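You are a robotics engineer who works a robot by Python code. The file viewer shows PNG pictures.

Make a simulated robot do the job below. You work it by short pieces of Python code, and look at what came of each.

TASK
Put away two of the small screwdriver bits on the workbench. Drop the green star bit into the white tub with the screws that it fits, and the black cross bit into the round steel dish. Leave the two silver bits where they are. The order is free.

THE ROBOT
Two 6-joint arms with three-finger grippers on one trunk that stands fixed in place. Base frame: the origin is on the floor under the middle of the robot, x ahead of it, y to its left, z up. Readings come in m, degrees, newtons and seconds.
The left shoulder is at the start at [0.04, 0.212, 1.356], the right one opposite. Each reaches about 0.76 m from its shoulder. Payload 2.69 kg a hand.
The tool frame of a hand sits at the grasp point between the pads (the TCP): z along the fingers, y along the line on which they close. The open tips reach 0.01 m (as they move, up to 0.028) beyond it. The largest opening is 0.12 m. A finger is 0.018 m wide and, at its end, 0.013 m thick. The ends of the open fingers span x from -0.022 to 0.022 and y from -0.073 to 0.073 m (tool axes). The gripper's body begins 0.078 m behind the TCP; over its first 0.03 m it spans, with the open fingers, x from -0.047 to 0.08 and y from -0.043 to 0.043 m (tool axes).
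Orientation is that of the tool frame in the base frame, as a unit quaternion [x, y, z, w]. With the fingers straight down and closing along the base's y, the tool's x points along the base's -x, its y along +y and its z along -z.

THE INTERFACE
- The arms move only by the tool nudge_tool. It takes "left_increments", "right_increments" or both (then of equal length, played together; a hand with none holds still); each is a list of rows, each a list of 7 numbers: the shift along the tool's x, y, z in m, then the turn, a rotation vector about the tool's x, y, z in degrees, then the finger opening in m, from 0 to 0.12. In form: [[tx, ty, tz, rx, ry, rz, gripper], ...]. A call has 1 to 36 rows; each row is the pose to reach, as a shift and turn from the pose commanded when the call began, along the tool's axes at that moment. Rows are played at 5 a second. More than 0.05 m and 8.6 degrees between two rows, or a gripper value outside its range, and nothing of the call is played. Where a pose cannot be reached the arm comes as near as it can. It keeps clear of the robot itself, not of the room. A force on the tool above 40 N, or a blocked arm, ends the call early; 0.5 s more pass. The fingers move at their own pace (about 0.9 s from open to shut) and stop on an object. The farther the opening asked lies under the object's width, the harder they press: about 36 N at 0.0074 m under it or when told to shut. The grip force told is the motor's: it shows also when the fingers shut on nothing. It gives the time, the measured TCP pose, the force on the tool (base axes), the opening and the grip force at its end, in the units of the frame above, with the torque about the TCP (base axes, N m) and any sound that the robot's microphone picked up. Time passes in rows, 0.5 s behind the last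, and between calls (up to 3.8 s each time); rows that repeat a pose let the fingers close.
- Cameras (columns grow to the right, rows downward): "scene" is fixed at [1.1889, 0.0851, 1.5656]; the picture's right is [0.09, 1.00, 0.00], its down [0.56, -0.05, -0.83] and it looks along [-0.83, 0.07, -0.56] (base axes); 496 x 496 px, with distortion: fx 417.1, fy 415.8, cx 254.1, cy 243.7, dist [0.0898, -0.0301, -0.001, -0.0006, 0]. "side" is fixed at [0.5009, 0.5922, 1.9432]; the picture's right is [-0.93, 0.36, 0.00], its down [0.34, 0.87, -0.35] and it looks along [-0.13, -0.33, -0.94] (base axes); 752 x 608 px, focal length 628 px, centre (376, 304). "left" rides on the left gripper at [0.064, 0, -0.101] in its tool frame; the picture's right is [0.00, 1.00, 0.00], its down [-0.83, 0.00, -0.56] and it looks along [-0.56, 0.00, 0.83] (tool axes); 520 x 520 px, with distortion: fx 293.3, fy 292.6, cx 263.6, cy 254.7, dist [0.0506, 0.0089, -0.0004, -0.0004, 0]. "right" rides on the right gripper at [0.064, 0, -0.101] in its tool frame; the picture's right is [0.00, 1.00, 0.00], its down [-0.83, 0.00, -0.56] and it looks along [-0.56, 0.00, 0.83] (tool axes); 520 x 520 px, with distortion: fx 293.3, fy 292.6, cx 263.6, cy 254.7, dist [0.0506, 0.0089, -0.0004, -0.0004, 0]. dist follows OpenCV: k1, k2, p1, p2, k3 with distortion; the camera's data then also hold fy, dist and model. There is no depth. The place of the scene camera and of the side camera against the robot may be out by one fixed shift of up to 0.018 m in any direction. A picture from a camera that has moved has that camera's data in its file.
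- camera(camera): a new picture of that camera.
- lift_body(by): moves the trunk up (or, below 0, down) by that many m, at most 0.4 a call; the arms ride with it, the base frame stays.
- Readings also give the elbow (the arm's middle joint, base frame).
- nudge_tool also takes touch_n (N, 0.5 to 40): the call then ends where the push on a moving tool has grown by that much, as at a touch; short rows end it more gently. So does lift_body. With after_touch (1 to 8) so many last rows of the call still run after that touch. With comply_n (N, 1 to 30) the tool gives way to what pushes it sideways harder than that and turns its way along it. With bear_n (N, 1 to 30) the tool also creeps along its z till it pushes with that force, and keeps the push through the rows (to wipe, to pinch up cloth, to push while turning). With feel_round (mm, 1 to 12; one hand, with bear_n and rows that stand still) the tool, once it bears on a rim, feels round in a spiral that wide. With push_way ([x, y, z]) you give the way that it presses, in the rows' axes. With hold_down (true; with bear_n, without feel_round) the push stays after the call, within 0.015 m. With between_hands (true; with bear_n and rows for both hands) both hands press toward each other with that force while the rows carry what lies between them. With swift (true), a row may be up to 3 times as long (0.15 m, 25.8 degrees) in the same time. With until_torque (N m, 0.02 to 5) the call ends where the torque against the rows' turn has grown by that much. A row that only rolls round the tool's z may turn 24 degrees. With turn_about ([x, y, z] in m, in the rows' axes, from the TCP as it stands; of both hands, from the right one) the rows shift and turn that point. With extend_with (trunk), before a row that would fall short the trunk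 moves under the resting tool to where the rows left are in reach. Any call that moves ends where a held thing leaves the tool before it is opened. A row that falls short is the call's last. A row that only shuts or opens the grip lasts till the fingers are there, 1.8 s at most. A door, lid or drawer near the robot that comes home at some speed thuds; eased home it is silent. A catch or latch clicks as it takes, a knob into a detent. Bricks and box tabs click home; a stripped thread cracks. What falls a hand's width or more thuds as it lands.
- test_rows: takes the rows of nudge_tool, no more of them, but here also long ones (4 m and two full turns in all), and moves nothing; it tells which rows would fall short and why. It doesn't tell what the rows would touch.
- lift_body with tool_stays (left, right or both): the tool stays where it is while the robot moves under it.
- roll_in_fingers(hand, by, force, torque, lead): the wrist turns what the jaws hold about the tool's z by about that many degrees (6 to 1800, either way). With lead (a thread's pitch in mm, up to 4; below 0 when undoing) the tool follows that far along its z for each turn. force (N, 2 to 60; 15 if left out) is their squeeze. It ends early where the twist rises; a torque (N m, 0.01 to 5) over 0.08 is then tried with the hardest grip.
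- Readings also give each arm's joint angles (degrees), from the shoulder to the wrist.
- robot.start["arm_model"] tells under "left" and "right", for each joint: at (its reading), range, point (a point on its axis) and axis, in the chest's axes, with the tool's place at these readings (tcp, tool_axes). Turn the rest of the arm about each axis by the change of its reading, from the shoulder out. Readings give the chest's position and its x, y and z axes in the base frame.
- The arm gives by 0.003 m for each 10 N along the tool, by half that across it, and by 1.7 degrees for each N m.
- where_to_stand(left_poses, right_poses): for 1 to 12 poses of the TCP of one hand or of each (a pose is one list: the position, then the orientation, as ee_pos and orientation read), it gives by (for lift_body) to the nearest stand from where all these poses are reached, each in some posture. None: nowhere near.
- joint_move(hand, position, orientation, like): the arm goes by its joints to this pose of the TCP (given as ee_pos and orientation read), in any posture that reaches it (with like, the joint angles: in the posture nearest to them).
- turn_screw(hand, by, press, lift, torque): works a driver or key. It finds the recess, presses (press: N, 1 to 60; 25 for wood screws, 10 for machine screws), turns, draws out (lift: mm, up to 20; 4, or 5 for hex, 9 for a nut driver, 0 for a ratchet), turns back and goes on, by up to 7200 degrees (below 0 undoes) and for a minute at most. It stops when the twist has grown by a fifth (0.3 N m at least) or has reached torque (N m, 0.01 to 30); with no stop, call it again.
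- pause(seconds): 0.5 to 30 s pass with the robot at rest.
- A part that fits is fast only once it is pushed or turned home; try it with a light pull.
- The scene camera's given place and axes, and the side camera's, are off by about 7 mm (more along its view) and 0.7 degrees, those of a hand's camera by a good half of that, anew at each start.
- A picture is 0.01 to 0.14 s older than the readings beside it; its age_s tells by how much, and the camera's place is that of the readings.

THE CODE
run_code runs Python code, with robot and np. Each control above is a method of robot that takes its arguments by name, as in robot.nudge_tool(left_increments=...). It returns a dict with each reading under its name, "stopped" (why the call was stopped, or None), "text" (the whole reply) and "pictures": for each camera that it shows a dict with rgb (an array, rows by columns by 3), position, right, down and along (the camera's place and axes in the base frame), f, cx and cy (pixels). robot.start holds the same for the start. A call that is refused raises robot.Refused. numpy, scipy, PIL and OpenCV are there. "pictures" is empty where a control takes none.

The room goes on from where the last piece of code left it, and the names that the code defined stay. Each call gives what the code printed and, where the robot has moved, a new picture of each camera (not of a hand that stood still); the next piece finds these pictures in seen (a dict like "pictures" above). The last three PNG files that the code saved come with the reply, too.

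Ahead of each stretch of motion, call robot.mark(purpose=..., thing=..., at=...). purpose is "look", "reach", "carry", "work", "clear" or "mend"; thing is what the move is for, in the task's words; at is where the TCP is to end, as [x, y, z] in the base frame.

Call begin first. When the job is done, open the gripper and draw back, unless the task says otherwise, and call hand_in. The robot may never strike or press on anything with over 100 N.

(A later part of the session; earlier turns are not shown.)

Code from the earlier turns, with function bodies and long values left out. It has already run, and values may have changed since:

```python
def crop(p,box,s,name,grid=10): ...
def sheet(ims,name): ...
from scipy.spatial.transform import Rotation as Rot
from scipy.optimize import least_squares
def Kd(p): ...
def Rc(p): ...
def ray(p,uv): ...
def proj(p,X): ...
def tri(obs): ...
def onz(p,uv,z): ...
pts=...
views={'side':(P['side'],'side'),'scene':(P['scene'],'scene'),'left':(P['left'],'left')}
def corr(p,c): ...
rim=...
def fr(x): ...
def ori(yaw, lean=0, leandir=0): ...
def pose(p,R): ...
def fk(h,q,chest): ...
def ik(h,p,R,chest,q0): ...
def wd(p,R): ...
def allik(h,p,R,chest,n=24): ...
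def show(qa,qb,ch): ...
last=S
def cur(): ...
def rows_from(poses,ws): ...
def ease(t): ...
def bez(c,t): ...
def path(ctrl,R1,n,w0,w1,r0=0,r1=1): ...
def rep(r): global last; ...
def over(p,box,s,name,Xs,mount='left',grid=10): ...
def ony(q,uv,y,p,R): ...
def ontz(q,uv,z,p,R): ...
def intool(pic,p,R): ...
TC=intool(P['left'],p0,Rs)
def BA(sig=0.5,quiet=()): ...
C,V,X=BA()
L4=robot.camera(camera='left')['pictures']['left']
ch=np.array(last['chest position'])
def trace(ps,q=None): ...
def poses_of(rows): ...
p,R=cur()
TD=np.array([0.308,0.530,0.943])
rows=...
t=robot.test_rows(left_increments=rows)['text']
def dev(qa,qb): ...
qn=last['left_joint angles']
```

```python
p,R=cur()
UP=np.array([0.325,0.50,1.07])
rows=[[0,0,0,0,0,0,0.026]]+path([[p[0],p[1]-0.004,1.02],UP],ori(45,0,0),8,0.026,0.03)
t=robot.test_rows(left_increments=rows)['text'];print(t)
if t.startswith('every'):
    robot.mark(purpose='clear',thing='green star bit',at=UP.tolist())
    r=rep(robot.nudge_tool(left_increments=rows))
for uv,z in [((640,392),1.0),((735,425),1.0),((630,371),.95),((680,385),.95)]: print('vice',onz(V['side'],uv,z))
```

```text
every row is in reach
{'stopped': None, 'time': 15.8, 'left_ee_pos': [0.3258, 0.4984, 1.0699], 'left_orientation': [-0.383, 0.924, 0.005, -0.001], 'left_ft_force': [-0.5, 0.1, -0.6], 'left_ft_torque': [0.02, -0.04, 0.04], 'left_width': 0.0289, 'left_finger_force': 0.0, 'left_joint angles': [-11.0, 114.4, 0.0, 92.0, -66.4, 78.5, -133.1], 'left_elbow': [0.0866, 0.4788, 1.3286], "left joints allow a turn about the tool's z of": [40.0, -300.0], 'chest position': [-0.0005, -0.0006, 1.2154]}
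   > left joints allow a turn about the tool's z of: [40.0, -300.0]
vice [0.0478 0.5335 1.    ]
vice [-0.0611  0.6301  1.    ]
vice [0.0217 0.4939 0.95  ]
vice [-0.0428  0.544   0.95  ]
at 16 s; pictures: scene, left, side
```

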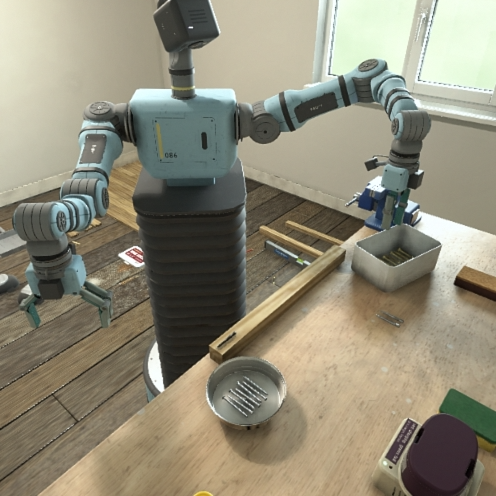

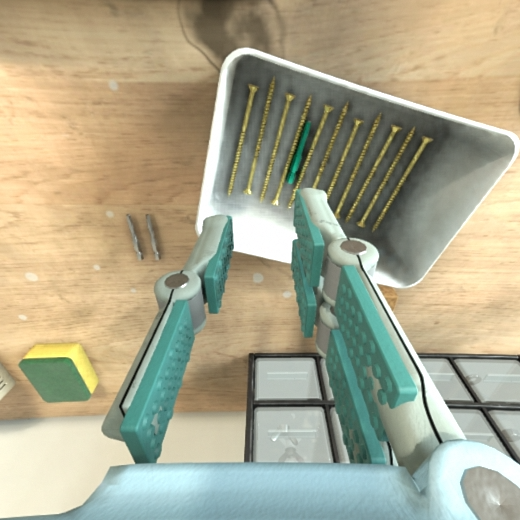

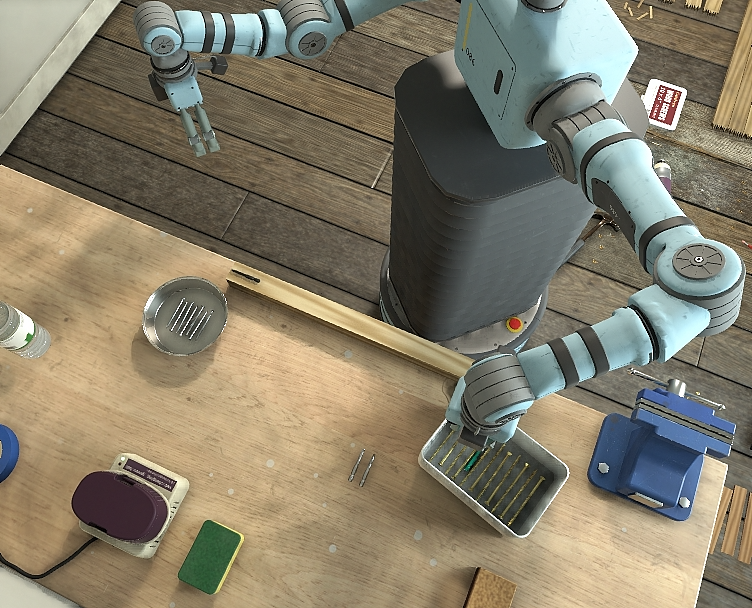

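```python
L5=seen['left'];q5=corr(L5,C['left'])
for uv in [(250,354),(519,356),(246,460)]: print(onz(q5,uv,0.882))
print('charger',tri([(V['side'],(122,453)),(V['scene'],(408,418))]),tri([(V['side'],(120,505)),(V['scene'],(443,455))]))
qn=last['left_joint angles']
PB=np.array([0.56,0.092,1.04]);RB=ori(-44.4,22,-20)
qb=ik('left',PB,RB,ch,[60,-10,0,60,0,-90,-33]);print(qb)
show(qn,qb[0],ch)
```

```text
[0.5535 0.6972 0.882 ]
[0.2766 0.9727 0.882 ]
[0.8072 0.9264 0.882 ]
charger (array([0.8162, 0.3459, 1.0121]), [array([-2.4,  5.8]), array([-6. , -3.1])]) (array([0.8491, 0.402 , 0.9617]), [array([-0.7,  1.5]), array([-1.6, -0.8])])
(array([  58.9,  -14.1,    0. ,   76.5,   -4.1, -114.3,  -36.1]), 0.0)
   [0.3252 0.4978 1.0708] [-0.0052  0.0076 -1.    ] 0.0
   [0.4091 0.4638 1.0732] [ 0.4501 -0.2734 -0.8501] 0.056
   [0.4815 0.4543 1.1185] [ 0.7994 -0.3748 -0.4696] 0.126
   [0.5275 0.4779 1.173 ] [ 0.967  -0.2519 -0.0387] 0.198
   [0.5495 0.5223 1.2016] [0.9663 0.0419 0.2539] 0.247
   [0.5621 0.5597 1.1857] [0.8767 0.3785 0.2967] 0.264
   [0.5797 0.5593 1.1318] [0.7847 0.6121 0.0977] 0.26
   [0.6042 0.5014 1.066 ] [ 0.7278  0.6433 -0.2377] 0.243
   [0.6223 0.3869 1.019 ] [ 0.6766  0.4632 -0.5724] 0.205
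   [0.6125 0.2384 1.0102] [ 0.5655  0.158  -0.8095] 0.124
   [0.5599 0.0917 1.0398] [ 0.3519 -0.1288 -0.9272] 0.0
at 16 s; pictures: none, as the robot has not moved
```

```python
robot.mark(purpose='reach',thing='black cross bit',at=[0.557,0.091,0.946])
try:
    r=rep(robot.joint_move(hand='left',position=PB.tolist(),orientation=RB.as_quat().tolist(),like=qb[0].tolist()))
except robot.Refused as e: print('refused',e)
```

```text
{'stopped': None, 'time': 19.6, 'left_ee_pos': [0.56, 0.0916, 1.0396], 'left_orientation': [0.371, 0.909, 0.007, 0.19], 'left_ft_force': [0.6, 0.0, -1.3], 'left_ft_torque': [0.03, 0.05, 0.01], 'left_width': 0.0289, 'left_finger_force': 0.0, 'left_joint angles': [59.0, -14.2, 0.0, 76.5, -4.2, -114.5, -36.1], 'left_elbow': [0.299, 0.1396, 1.0915], 'chest position': [-0.0, 0.0006, 1.2143]}
at 20 s; pictures: scene, left, side
```

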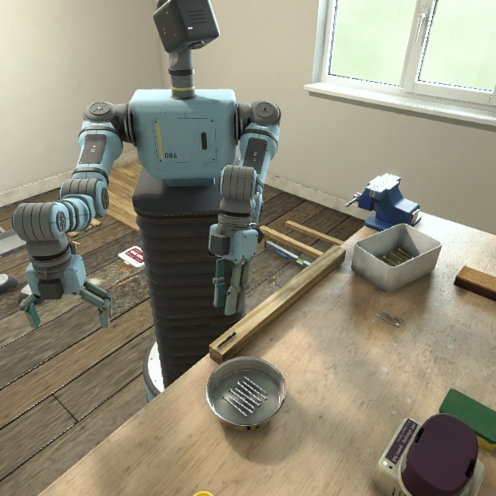

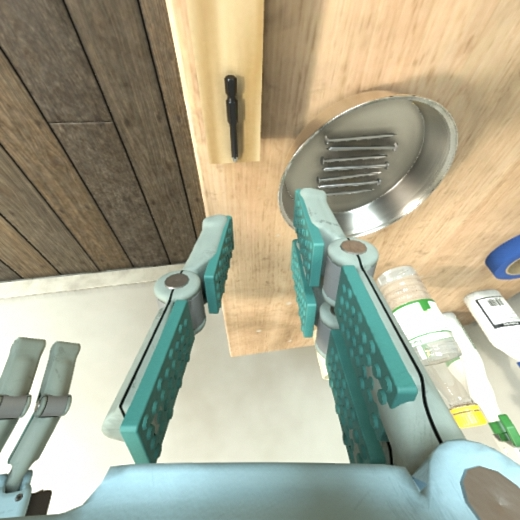

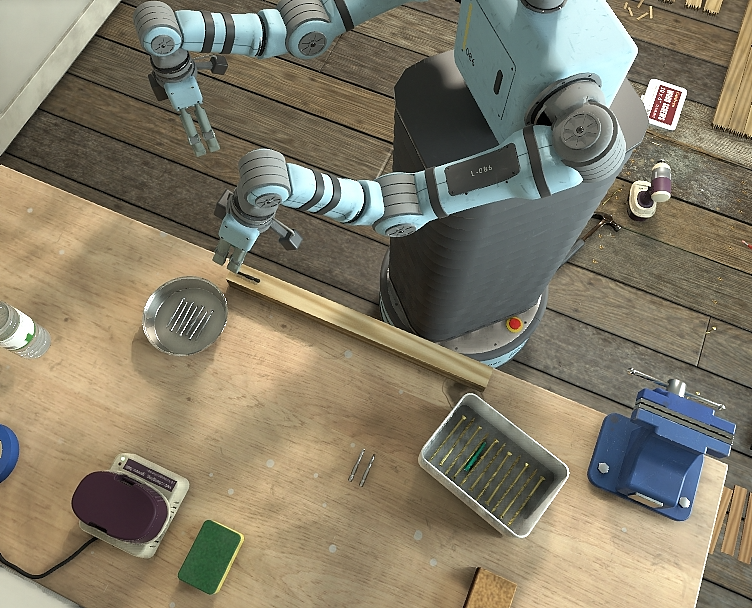

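```python
L6=seen['left']
over(L6,(170,55,290,175),8,'a.png',X)
over(L6,(270,70,470,250),5,'b.png',X)
```

```text
at 20 s; pictures: a.png, b.png
```

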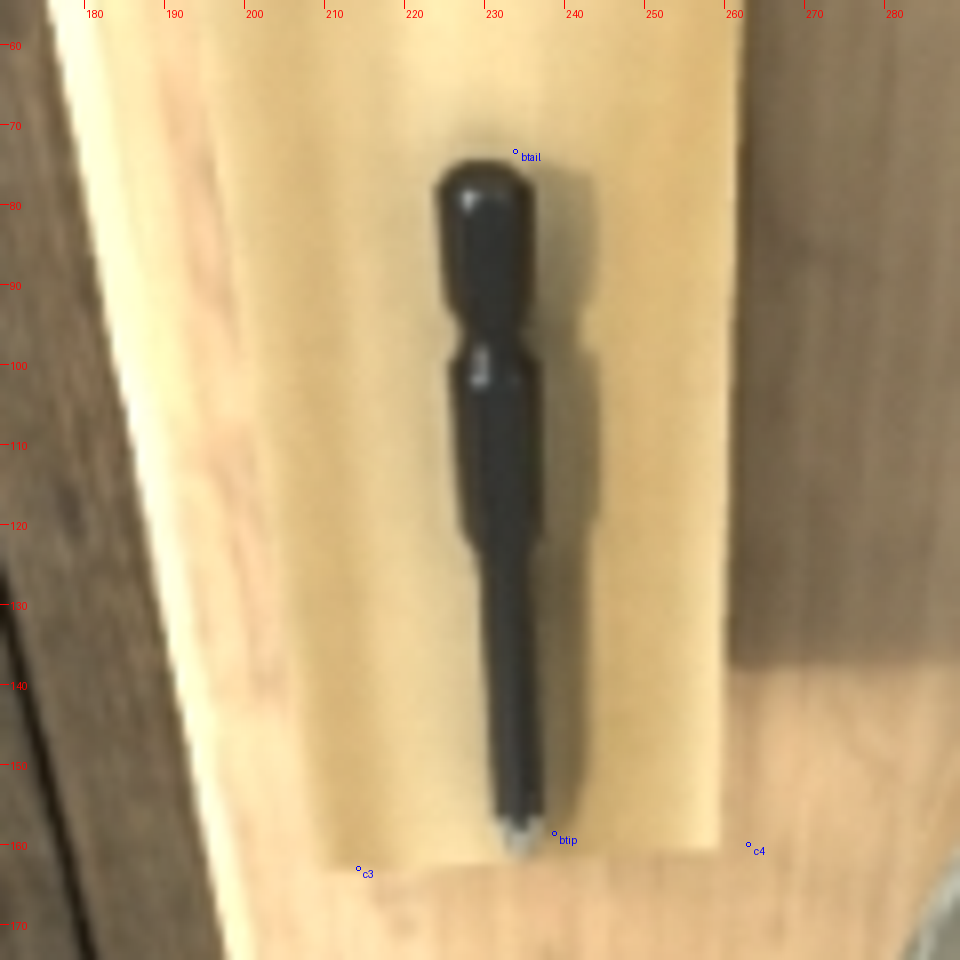

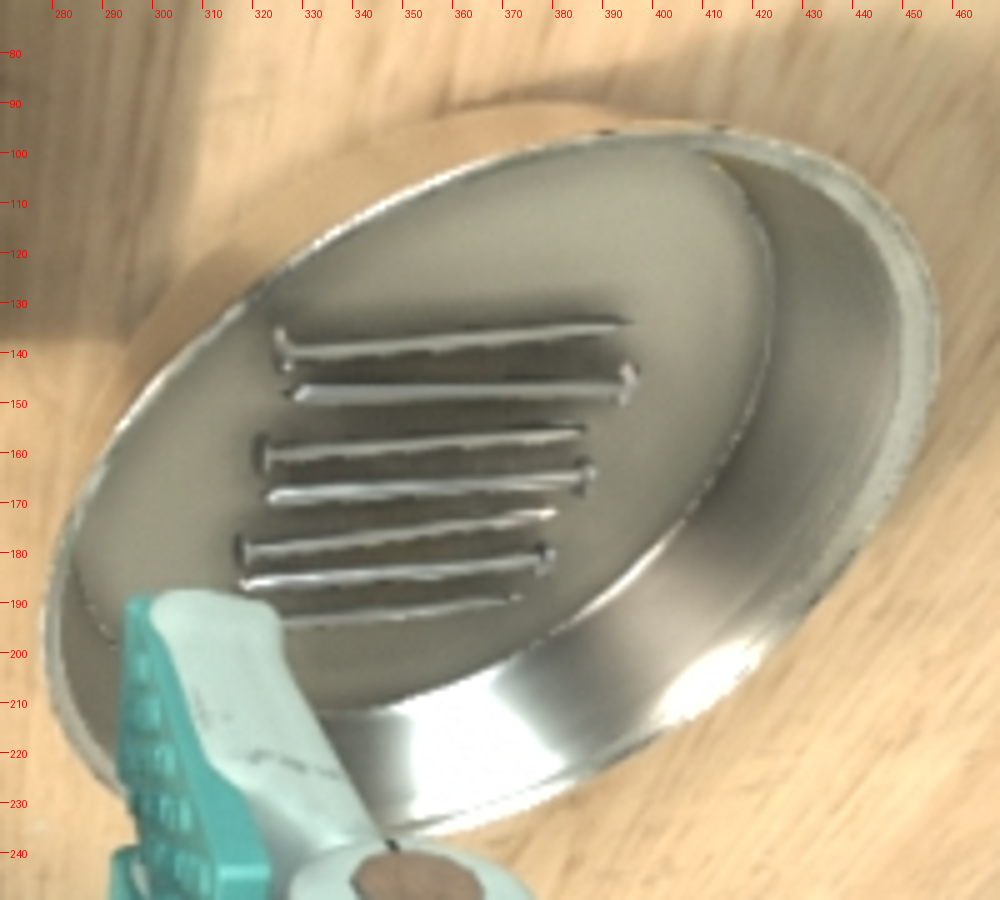

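```python
views['L6']=(L6,'left')
for k,uv in dict(btail=(230,75.5),btip=(234.6,161),c3=(209.25,163.6),c4=(259.1,160.5)).items(): pts[k]['L6']=uv
ZB=0.918
C,V,X=BA()
d=X['btip']-X['btail'];yb=np.degrees(np.arctan2(d[1],d[0]));d/=np.linalg.norm(d)
gb=X['btail']+0.017*d;print(gb,yb)
Rb=ori(yb,1.5,-13)
ch=np.array(last['chest position'])
PG=gb-Rb.apply([0,0,0.025]);PRE=PG+[0,0,0.022]
rows=path([PRE+[0,0,0.02],PRE],Rb,9,0.029,0.029)
trace(poses_of(rows)+[(PG,Rb)]);t=robot.test_rows(left_increments=rows+rows_from([(PG-[0,0,.003],Rb)],[0.029]))['text'];print(t)
if t.startswith('every'):
    robot.mark(purpose='reach',thing='black cross bit',at=PG.tolist())
    r=rep(robot.nudge_tool(left_increments=rows))
    L7=robot.camera(camera='left')['pictures']['left']
    over(L7,(180,130,360,310),5,'a.png',X)
```

```text
cost 38.29430976688684 244 table 0.8814204031879284 batten 0.9180659350030609 [0.0009 0.0006]
side [-0.0059 -0.0064 -0.0104] [0.204  0.0654 0.4366]
scene [-0.0004 -0.0126  0.0006] [ 0.2912  0.2343 -0.4645]
left [ 0.0007 -0.0051  0.0001] [ 0.1754 -0.3549 -0.1646]
gtip [0.2569 0.3537 0.9225] [0.0006 0.0006 0.0013] {'side': (0.6, 0.2), 'scene': (0.3, 0.2), 'left': (-0.5, -0.1), 'L2': (-0.0, 0.4), 'L1': (-0.5, -0.4)}
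gtail [0.297  0.3939 0.9214] [0.0007 0.0007 0.0011] {'side': (-0.5, -0.1), 'scene': (-0.6, 0.2), 'left': (-0.2, -0.4), 'L2': (0.1, 0.3), 'L1': (0.1, -0.2)}
btip [0.5815 0.066  0.9221] [0.0011 0.001  0.0011] {'side': (0.4, -0.1), 'scene': (-0.4, 0.4), 'left': (-0.3, 0.5), 'L1': (-0.2, 0.2), 'L6': (0.2, -0.3)}
btail [0.5419 0.1058 0.922 ] [0.001  0.0008 0.0011] {'side': (-0.4, 0.3), 'scene': (0.1, -0.1), 'left': (-0.1, 0.2), 'L1': (0.2, 0.0), 'L6': (-0.2, -0.0)}
c1 [0.22   0.4012 0.918 ] [0.0007 0.0007 0.0007] {'side': (0.2, -0.6), 'scene': (-0.3, 0.2), 'left': (1.1, 1.6), 'L2': (0.2, -0.5)}
c2 [0.2469 0.4279 0.9182] [0.0007 0.0007 0.0007] {'side': (-0.2, 0.4), 'scene': (0.3, -0.2), 'left': (-0.3, -0.7), 'L2': (-0.3, -0.6), 'L1': (0.9, 0.7)}
c3 [0.5713 0.05   0.918 ] [0.0011 0.001  0.0007] {'side': (0.5, -0.4), 'scene': (0.3, 0.1), 'left': (-0.4, -0.1), 'L6': (0.3, 0.1)}
c4 [0.5977 0.0761 0.9181] [0.0011 0.001  0.0007] {'side': (-0.3, 0.3), 'scene': (-0.2, -0.4), 'left': (0.4, -0.7), 'L6': (-0.0, 0.2)}
[0.5539 0.0938 0.922 ] -45.190431389380436
[0.5595 0.0918 1.0362] [  59.   -14.3    0.    75.7   -4.4 -114.4  -36. ] 0.0
[0.5584 0.0922 1.0273] [  59.1  -14.2    0.    73.5   -4.7 -114.2  -36.1] 0.0
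[0.557  0.0927 1.0154] [  59.5  -14.2    0.    70.1   -5.1 -113.7  -36.1] 0.0
[0.5556 0.0931 1.0027] [  60.4  -14.1    0.    65.3   -5.4 -113.1  -35.9] 0.0
[0.5545 0.0935 0.991 ] [  61.9  -14.     0.    59.5   -5.6 -112.1  -35.6] 0.0
[0.5537 0.0938 0.9815] [  64.1  -13.9    0.    52.8   -5.6 -110.7  -35.1] 0.0
[0.5534 0.0939 0.9746] [  66.5  -13.7    0.    45.9   -5.3 -109.   -34.5] 0.0
[0.5533 0.0939 0.9704] [  68.8  -13.6    0.    40.1   -5.  -107.2  -34.1] 0.0
[0.5533 0.0939 0.969 ] [  69.8  -13.6    0.    37.6   -4.8 -106.4  -33.9] 0.0
[0.5533 0.0939 0.947 ] [  68.1  -13.5    0.    36.    -5.1 -103.1  -33.9] 0.0
every row is in reach
{'stopped': None, 'time': 21.7, 'left_ee_pos': [0.5545, 0.0935, 0.9679], 'left_orientation': [0.382, 0.924, 0.001, 0.013], 'left_ft_force': [0.5, -0.4, 0.2], 'left_ft_torque': [-0.01, 0.01, 0.05], 'left_width': 0.0289, 'left_finger_force': 0.0, 'left_joint angles': [69.8, -13.5, 0.0, 38.0, -4.7, -106.7, -33.7], 'left_elbow': [0.3163, 0.147, 1.1402], "left joints allow a turn about the tool's z of": [130.0, -200.0], 'chest position': [0.0001, 0.0006, 1.2143]}
   > left joints allow a turn about the tool's z of: [130.0, -200.0]
at 22 s; pictures: scene, left, side, a.png
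```

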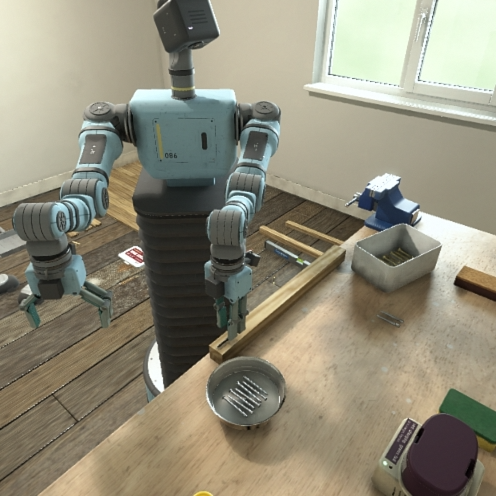

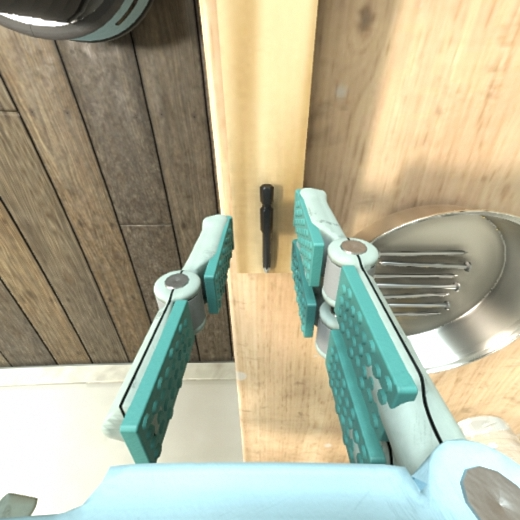

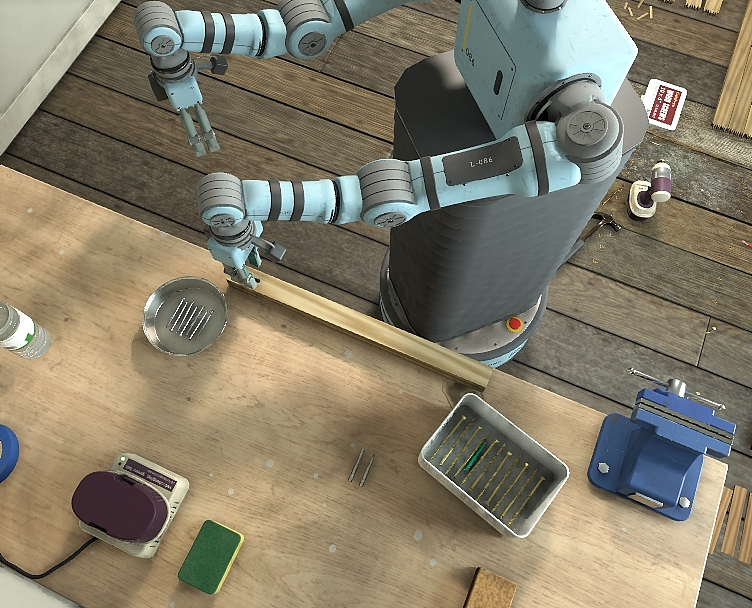

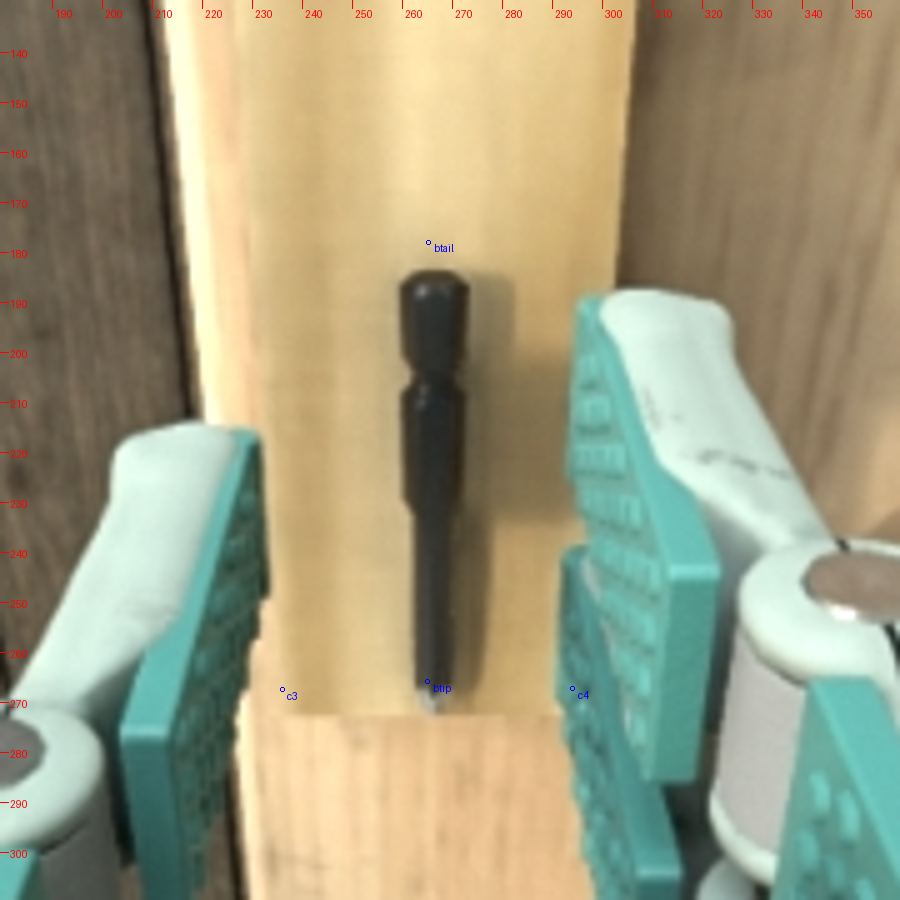

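```python
TCc=corr(TC,C['left']);I=Rot.identity();Z=np.zeros(3)
a=ontz(TCc,(266.2,184.5),0.046,Z,I);b=ontz(TCc,(265.8,271.5),0.047,Z,I);h=ontz(TCc,(265.8,232),0.0465,Z,I);print(a,h,b)
dx=float(a[0]-0.017);dy=float((a[1]+h[1])/2);print(dx,dy)
zs=[0.004,0.009,0.013,0.016,0.0175]+list(np.arange(0.0185,0.0275,0.001))
rows=[[dx*min(1,(i+1)/3),dy*min(1,(i+1)/3),float(z),0,0,0,0.029] for i,z in enumerate(zs)]
r=rep(robot.nudge_tool(left_increments=rows,touch_n=2.5))
L8=robot.camera(camera='left')['pictures']['left']
crop(L8,(180,140,360,320),5,'a.png')
```

```text
[0.0175 0.0019 0.046 ] [-0.01    0.0016  0.0465] [-0.0379  0.0015  0.047 ]
0.000495057794375621 0.0017340003869124676
{'stopped': "stopped in row 12 (left hand): the force on the tool changed by as much as was asked; the commanded pose now lies on the row's line, as far along as the tool got", 'time': 24.6, 'left_ee_pos': [0.5554, 0.0949, 0.9463], 'left_orientation': [0.383, 0.924, 0.001, 0.014], 'left_ft_force': [0.8, 0.3, 0.7], 'left_ft_torque': [0.0, 0.01, 0.01], 'left_width': 0.0289, 'left_finger_force': 0.1, 'left_joint angles': [68.5, -13.2, 0.0, 35.2, -4.8, -102.6, -33.8], 'left_elbow': [0.3134, 0.1439, 1.1328], "left joints allow a turn about the tool's z of": [130.0, -200.0], 'chest position': [0.0001, 0.0007, 1.2143]}
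   > left joints allow a turn about the tool's z of: [130.0, -200.0]
   > stopped in row 12 (left hand): the force on the tool changed by as much as was asked; the commanded pose now lies on the row's line, as far along as the tool got
at 25 s; pictures: scene, left, side, a.png
```

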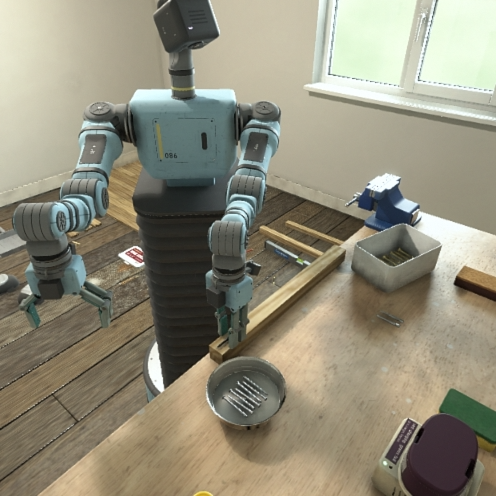

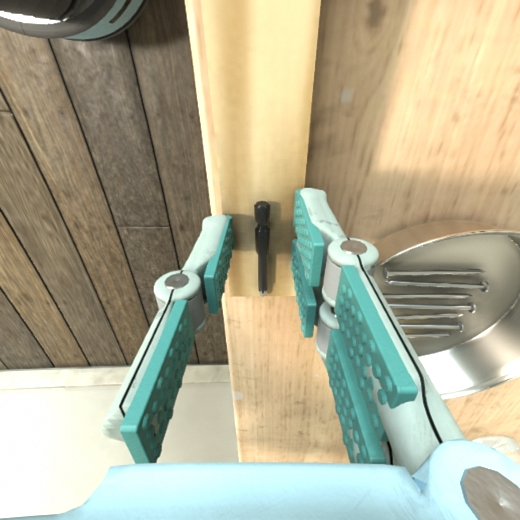

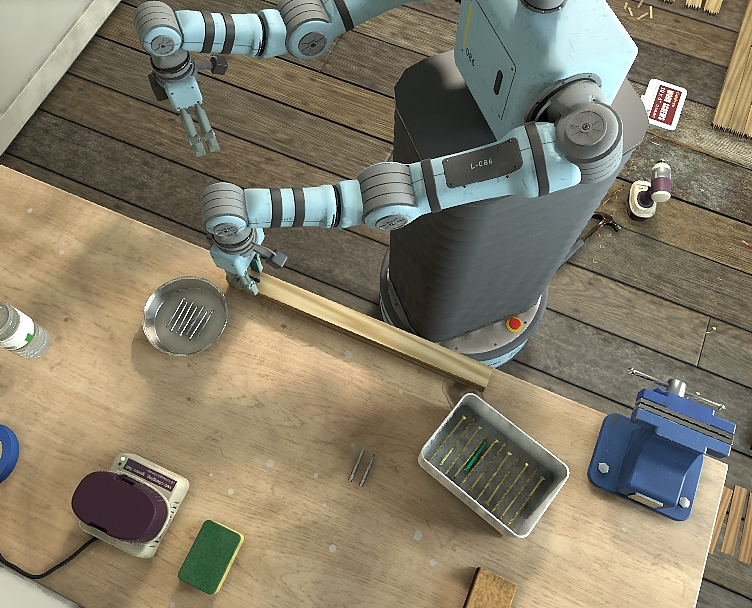

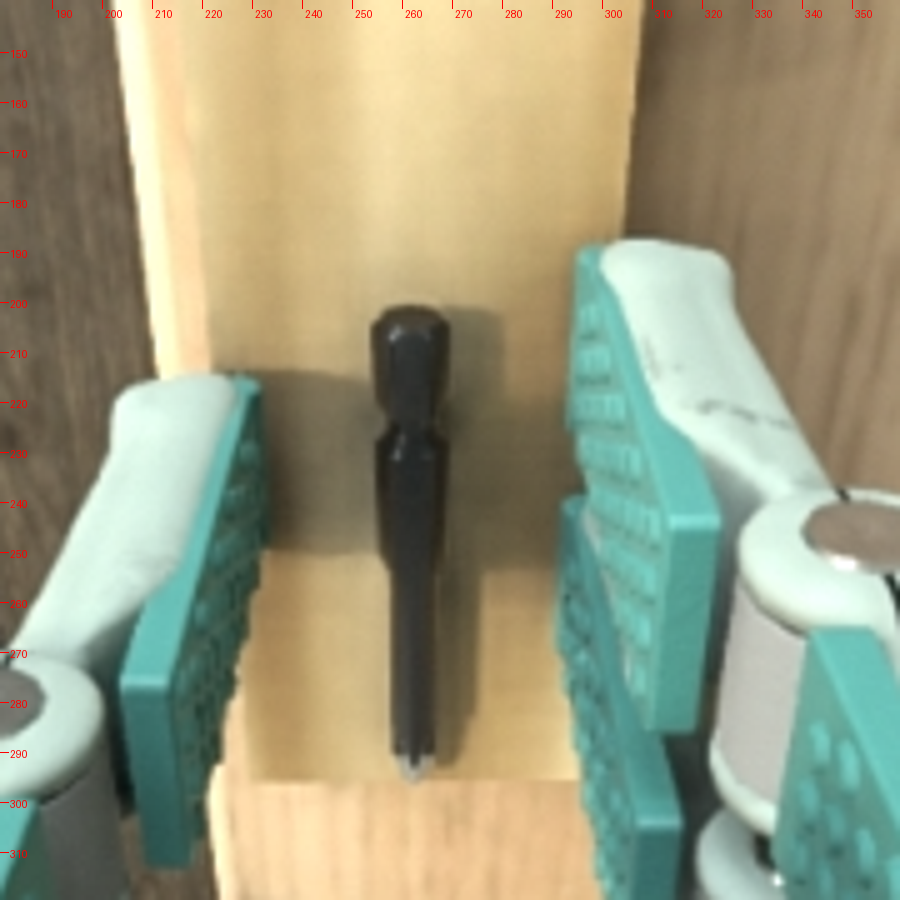

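```python
r=rep(robot.nudge_tool(left_increments=[[0,0,0,0,0,0,0.014],[0,0,0,0,0,0,0.001]]))
L9=robot.camera(camera='left')['pictures']['left']
crop(L9,(180,140,360,320),5,'a.png')
rim['L6']=[(270+x/5-.5,70+y/5-.5) for x,y in [(42,620),(120,425),(320,238),(680,122),(880,190),(940,350),(820,600),(560,795)]]
s=least_squares(fr,[.68,.12,.92,.07]);dish=s.x;print('dish',s.x,np.abs(s.fun).max())
p,R=cur()
Rd=ori(yb,33,-8)
gd=np.array([dish[0]-0.009,dish[1]+0.005,0.915]);PD=gd-Rd.apply([0,0,0.024])
rows=path([p+[0,0,0.04],p+[0.02,0.003,0.07],PD+[-0.01,0,0.07],PD+[0,0,0.04],PD],Rd,16,0.001,0.001,0.1,0.75)
trace(poses_of(rows));print(robot.test_rows(left_increments=rows)['text'])
cor=np.array([[x,y,.027] for x in(-.038,.022) for y in(-.017,.017)])
print([round(float((p_+R_.apply(cor))[:,2].min()),3) for p_,R_ in poses_of(rows)])
print([round(float(np.linalg.norm((p_+R_.apply(cor))[:,:2]-dish[:2],axis=1).max()),3) for p_,R_ in poses_of(rows)])
```

```text
{'stopped': None, 'time': 25.8, 'left_ee_pos': [0.5529, 0.0977, 0.9496], 'left_orientation': [0.381, 0.924, 0.002, 0.014], 'left_ft_force': [-0.9, -0.6, 7.4], 'left_mean force': [-0.2, 0.1, 2.61], 'left_ft_torque': [0.08, 0.08, 0.02], 'left_width': 0.0, 'left_finger_force': 29.8, 'left_joint angles': [68.5, -13.2, 0.0, 35.9, -4.9, -103.3, -33.9], 'left_elbow': [0.3134, 0.1439, 1.1328], "left joints allow a turn about the tool's z of": [130.0, -200.0], 'chest position': [0.0002, -0.0009, 1.2142]}
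   > left joints allow a turn about the tool's z of: [130.0, -200.0]
dish [0.6828 0.1184 0.9218 0.0736] 0.0023946742732137705
[0.5529 0.0977 0.9518] [  67.7  -13.1    0.    38.1   -5.1 -104.7  -34. ] 0.0
[0.5533 0.0978 0.958 ] [  68.1  -13.2    0.    38.7   -5.  -105.5  -34.1] 0.0
[0.5548 0.0981 0.967 ] [  67.3  -13.3    0.    42.6   -5.4 -107.2  -34.4] 0.0
[0.5588 0.099  0.9773] [  65.9  -13.4    0.    48.    -6.  -108.5  -35.1] 0.0
[0.5663 0.1008 0.9872] [  64.7  -13.4    0.    52.6   -6.5 -108.3  -35.8] 0.0
[0.5778 0.1038 0.9949] [  63.8  -13.     0.    55.8   -6.6 -106.3  -36.6] 0.0
[0.593  0.1078 0.9989] [  63.1  -12.3    0.    57.3   -6.3 -102.6  -37.2] 0.0
[0.61   0.1124 0.9986] [ 62.5 -11.4   0.   57.2  -5.7 -97.4 -37.8] 0.0
[0.6266 0.1169 0.994 ] [ 61.7 -10.5   0.   56.2  -5.  -91.5 -38.3] 0.0
[0.6406 0.1206 0.9857] [ 60.9  -9.7   0.   54.4  -4.3 -85.7 -38.7] 0.0
[0.6506 0.1231 0.9752] [ 60.3  -9.1   0.   52.2  -3.8 -80.6 -39. ] 0.0
[0.6567 0.1245 0.9637] [ 60.2  -8.7   0.   49.2  -3.5 -76.6 -39.1] 0.0
[0.6596 0.125  0.9527] [ 60.4  -8.5   0.   46.1  -3.3 -73.8 -39. ] 0.0
[0.6606 0.1252 0.9435] [ 60.2  -8.4   0.   44.3  -3.3 -71.7 -39. ] 0.0
[0.6608 0.1252 0.9374] [ 60.   -8.4   0.   43.3  -3.3 -70.5 -39. ] 0.0
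[0.6608 0.1252 0.9351] [ 59.9  -8.3   0.   42.9  -3.3 -70.1 -39. ] 0.0
every row is in reach
[0.924, 0.93, 0.938, 0.948, 0.956, 0.962, 0.965, 0.963, 0.957, 0.948, 0.938, 0.926, 0.915, 0.906, 0.9, 0.897]
[0.158, 0.157, 0.155, 0.15, 0.14, 0.126, 0.108, 0.088, 0.069, 0.053, 0.042, 0.035, 0.034, 0.034, 0.034, 0.034]
at 26 s; pictures: scene, left, side, a.png
```

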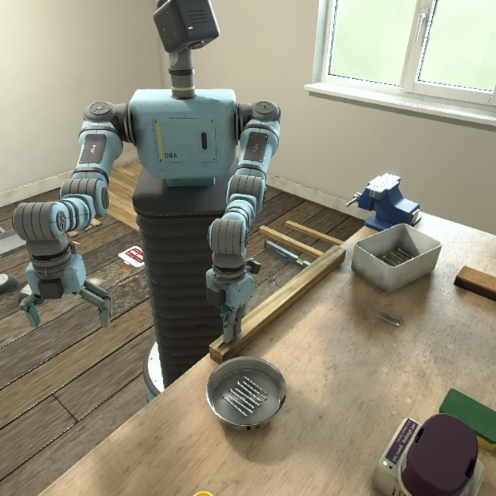

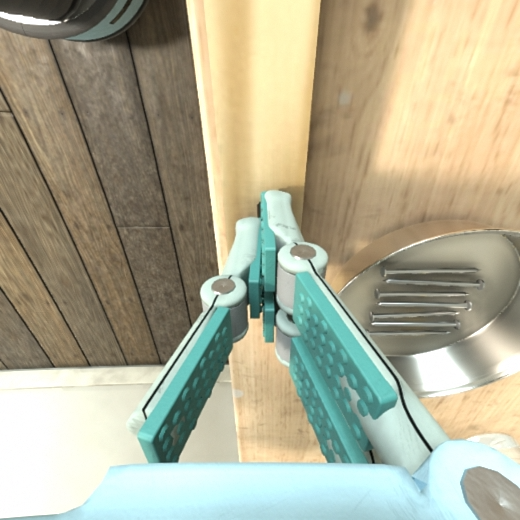

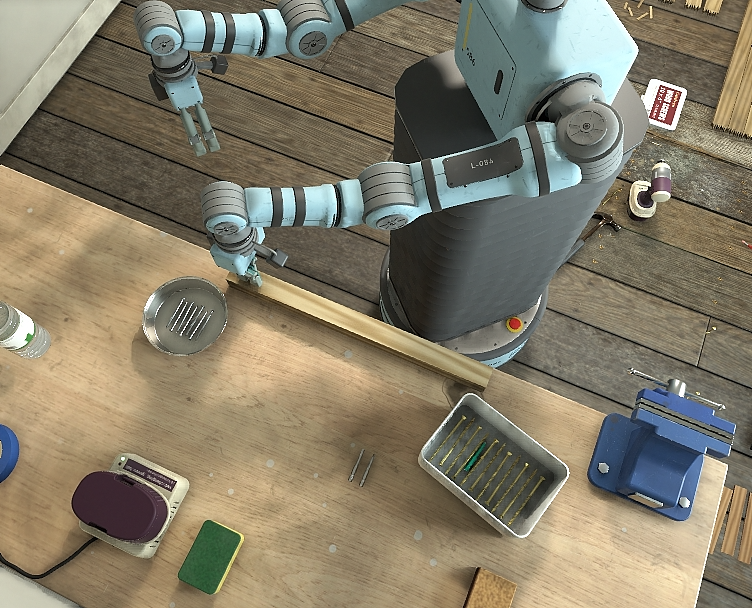

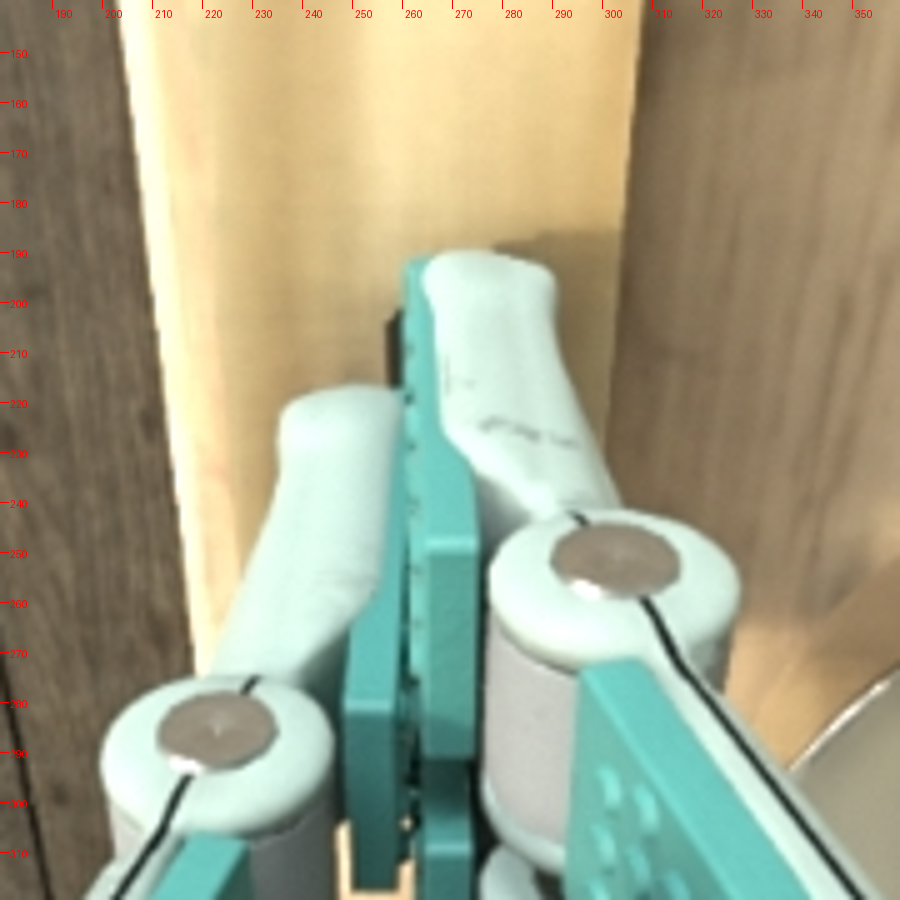

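```python
robot.mark(purpose='mend',thing='black cross bit',at=[0.555,0.095,0.945])
r=rep(robot.nudge_tool(left_increments=[[0,0,-0.002,0,0,0,0.001],[0,0,-0.005,0,0,0,0.001],[0,0,-0.008,0,0,0,0.001],[0,0,-0.009,0,0,0,0.010],[0,0,-0.009,0,0,0,0.020]]))
L10=robot.camera(camera='left')['pictures']['left']
crop(L10,(180,140,360,320),5,'a.png')
```

```text
{'stopped': 'stopped in row 3 (left hand): the held thing left the tool; the commanded pose is now the measured one', 'time': 26.7, 'left_ee_pos': [0.5567, 0.0961, 0.9544], 'left_orientation': [0.382, 0.924, 0.001, 0.014], 'left_ft_force': [1.1, 0.0, 0.6], 'left_ft_torque': [0.01, 0.02, 0.01], 'left_width': 0.0, 'left_finger_force': 28.6, 'left_joint angles': [69.1, -13.1, 0.0, 35.8, -4.6, -103.7, -33.9], 'left_elbow': [0.3148, 0.1462, 1.1374], "left joints allow a turn about the tool's z of": [130.0, -200.0], 'chest position': [-0.0008, 0.0007, 1.2154]}
   > left joints allow a turn about the tool's z of: [130.0, -200.0]
   > stopped in row 3 (left hand): the held thing left the tool; the commanded pose is now the measured one
at 27 s; pictures: scene, left, side, a.png
```

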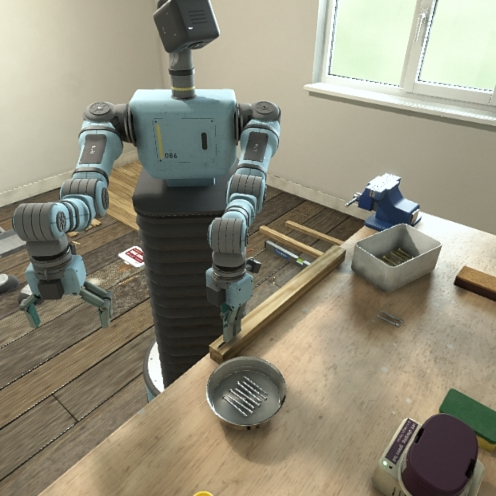

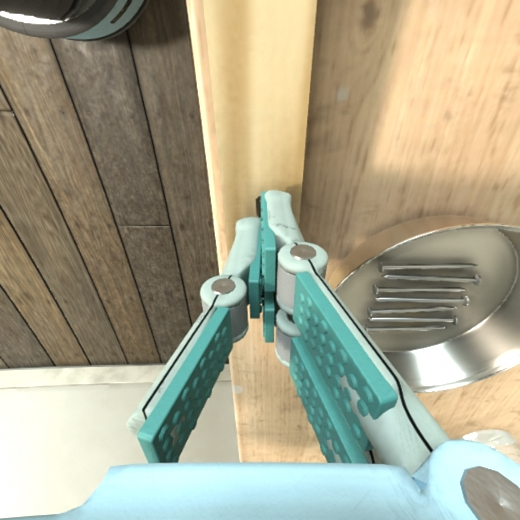

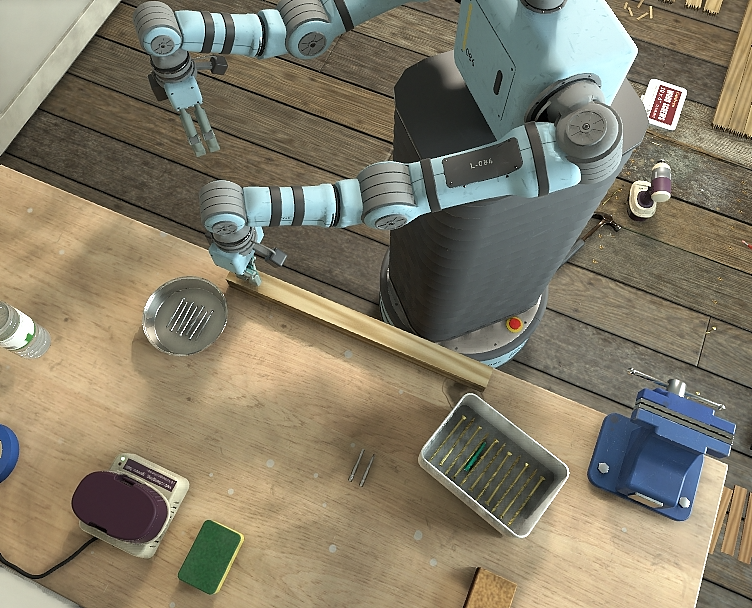

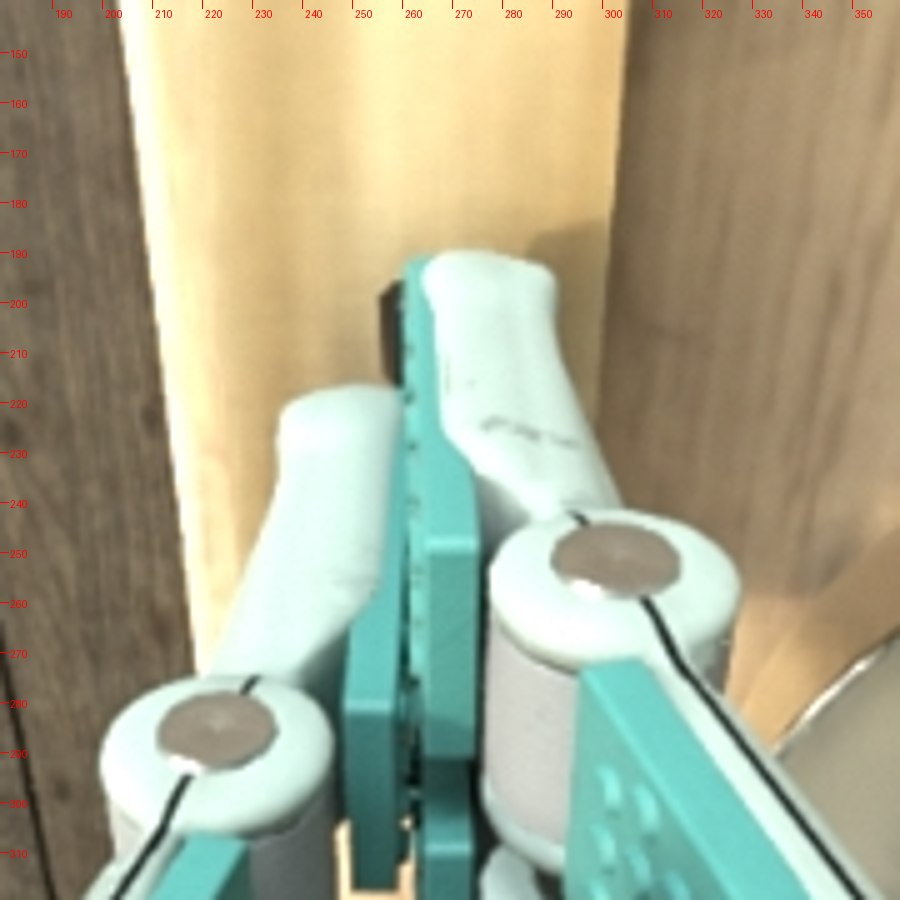

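```python
r=rep(robot.nudge_tool(left_increments=[[0,0,0,0,0,0,0.017]]))
L10=robot.camera(camera='left')['pictures']['left']
crop(L10,(180,140,360,320),5,'a.png')
p,R=cur();print(R.as_matrix())
for l in (0,0.5):
    R1=ori(yb,l,-13);P1=np.array([0.5555,0.095,0.944])
    print(ik('left',P1,R1,ch,last['left_joint angles']),robot.test_rows(left_increments=rows_from([(P1,R1)],[0.017]))['text'])
```

```text
{'stopped': None, 'time': 27.2, 'left_ee_pos': [0.557, 0.0961, 0.9541], 'left_orientation': [0.382, 0.924, 0.001, 0.014], 'left_ft_force': [-0.2, 0.1, 0.7], 'left_mean force': [-0.07, 0.02, 0.13], 'left_ft_torque': [-0.01, -0.01, -0.02], 'left_width': 0.0166, 'left_finger_force': 0.0, 'left_joint angles': [69.3, -13.1, 0.0, 35.4, -4.6, -103.5, -33.8], 'left_elbow': [0.315, 0.1426, 1.1386], "left joints allow a turn about the tool's z of": [130.0, -200.0], 'chest position': [-0.0008, 0.0007, 1.2154]}
   > left joints allow a turn about the tool's z of: [130.0, -200.0]
[[-0.7077  0.706   0.0266]
 [ 0.706   0.7081 -0.0088]
 [-0.0251  0.0125 -0.9996]]
(array([ 72.7, -13. ,   0. ,  25.5,  -3.9, -98.6, -33.3]), 0.0) every row is in reach
(array([ 71.2, -13.1,   0. ,  28.7,  -4.2, -99.8, -33.5]), 0.0) every row is in reach
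at 27 s; pictures: scene, left, side, a.png
```

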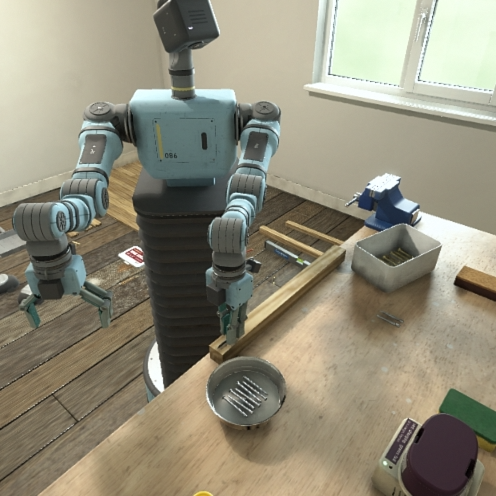

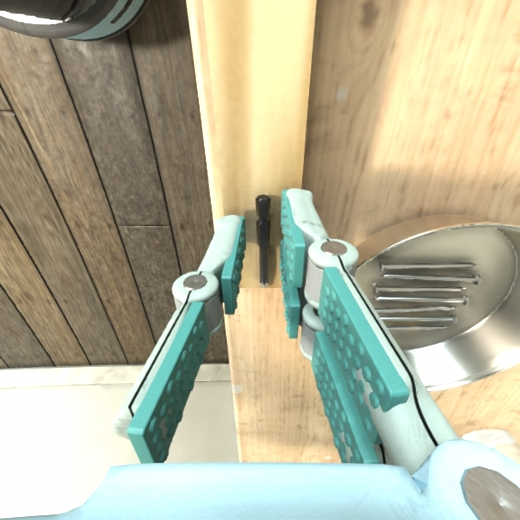

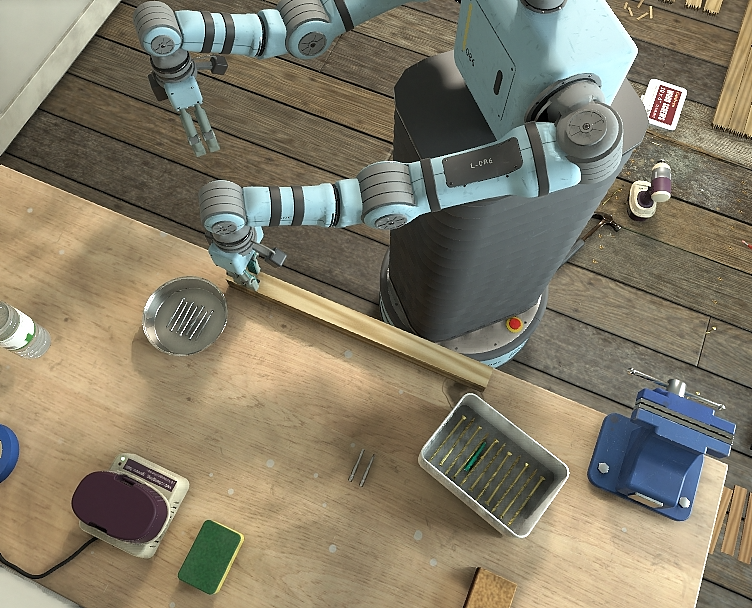

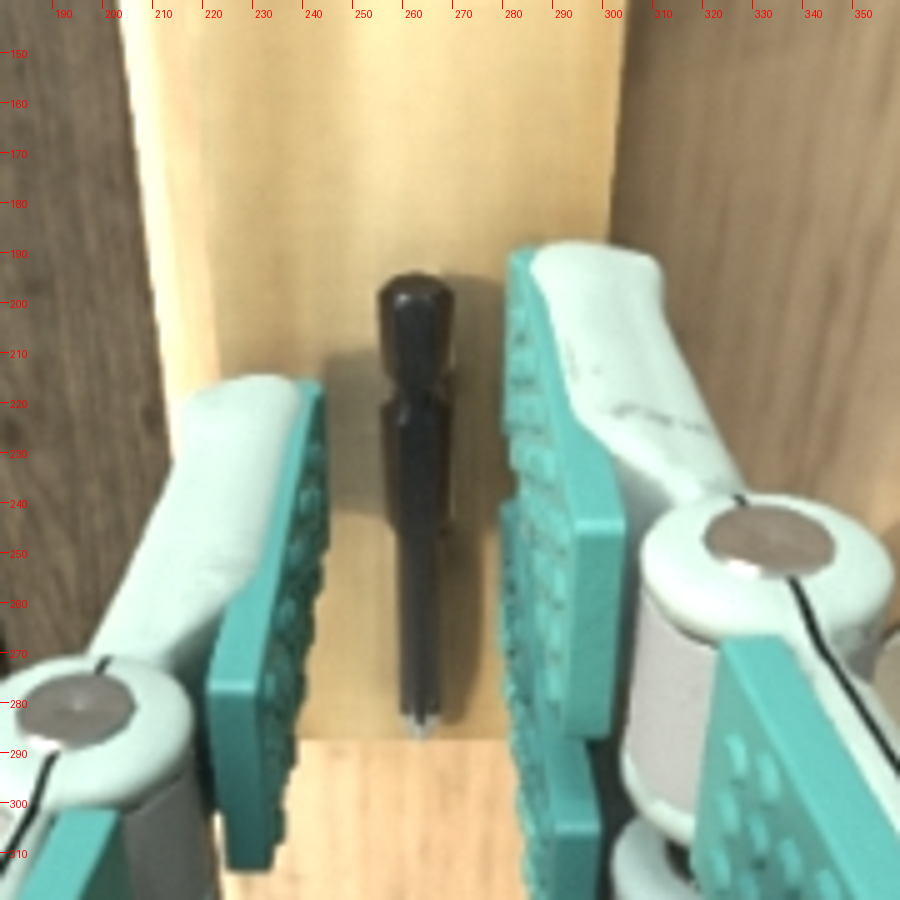

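```python
p,R=cur()
R1=ori(yb+0.3,0.2,-13);rv=(R.inv()*R1).as_rotvec(degrees=True);print(rv)
zs=[0.0015,0.003,0.0045]+list(np.arange(0.0055,0.0136,0.001))
rows=[[0,0,float(z)]+[float(v) for v in rv*min(1,(i+1)/3)]+[0.017] for i,z in enumerate(zs)]
r=rep(robot.nudge_tool(left_increments=rows,touch_n=2.5,turn_about=[0,0,0.027]))
L11=robot.camera(camera='left')['pictures']['left']
crop(L11,(180,140,360,320),5,'a.png')
```

```text
[ 0.6128  1.2693 -0.0317]
{'stopped': "stopped in row 9 (left hand): the force on the tool changed by as much as was asked; the commanded pose now lies on the row's line, as far along as the tool got", 'time': 29.6, 'left_ee_pos': [0.5564, 0.0959, 0.9449], 'left_orientation': [0.383, 0.924, 0.0, 0.003], 'left_ft_force': [-0.8, 0.2, -0.2], 'left_ft_torque': [0.03, -0.03, 0.02], 'left_width': 0.0166, 'left_finger_force': 0.4, 'left_joint angles': [72.0, -13.0, 0.0, 27.6, -4.0, -99.7, -33.3], 'left_elbow': [0.3223, 0.1459, 1.1533], "left joints allow a turn about the tool's z of": [130.0, -200.0], 'chest position': [-0.001, 0.0007, 1.2154]}
   > left joints allow a turn about the tool's z of: [130.0, -200.0]
   > stopped in row 9 (left hand): the force on the tool changed by as much as was asked; the commanded pose now lies on the row's line, as far along as the tool got
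at 30 s; pictures: scene, left, side, a.png
```

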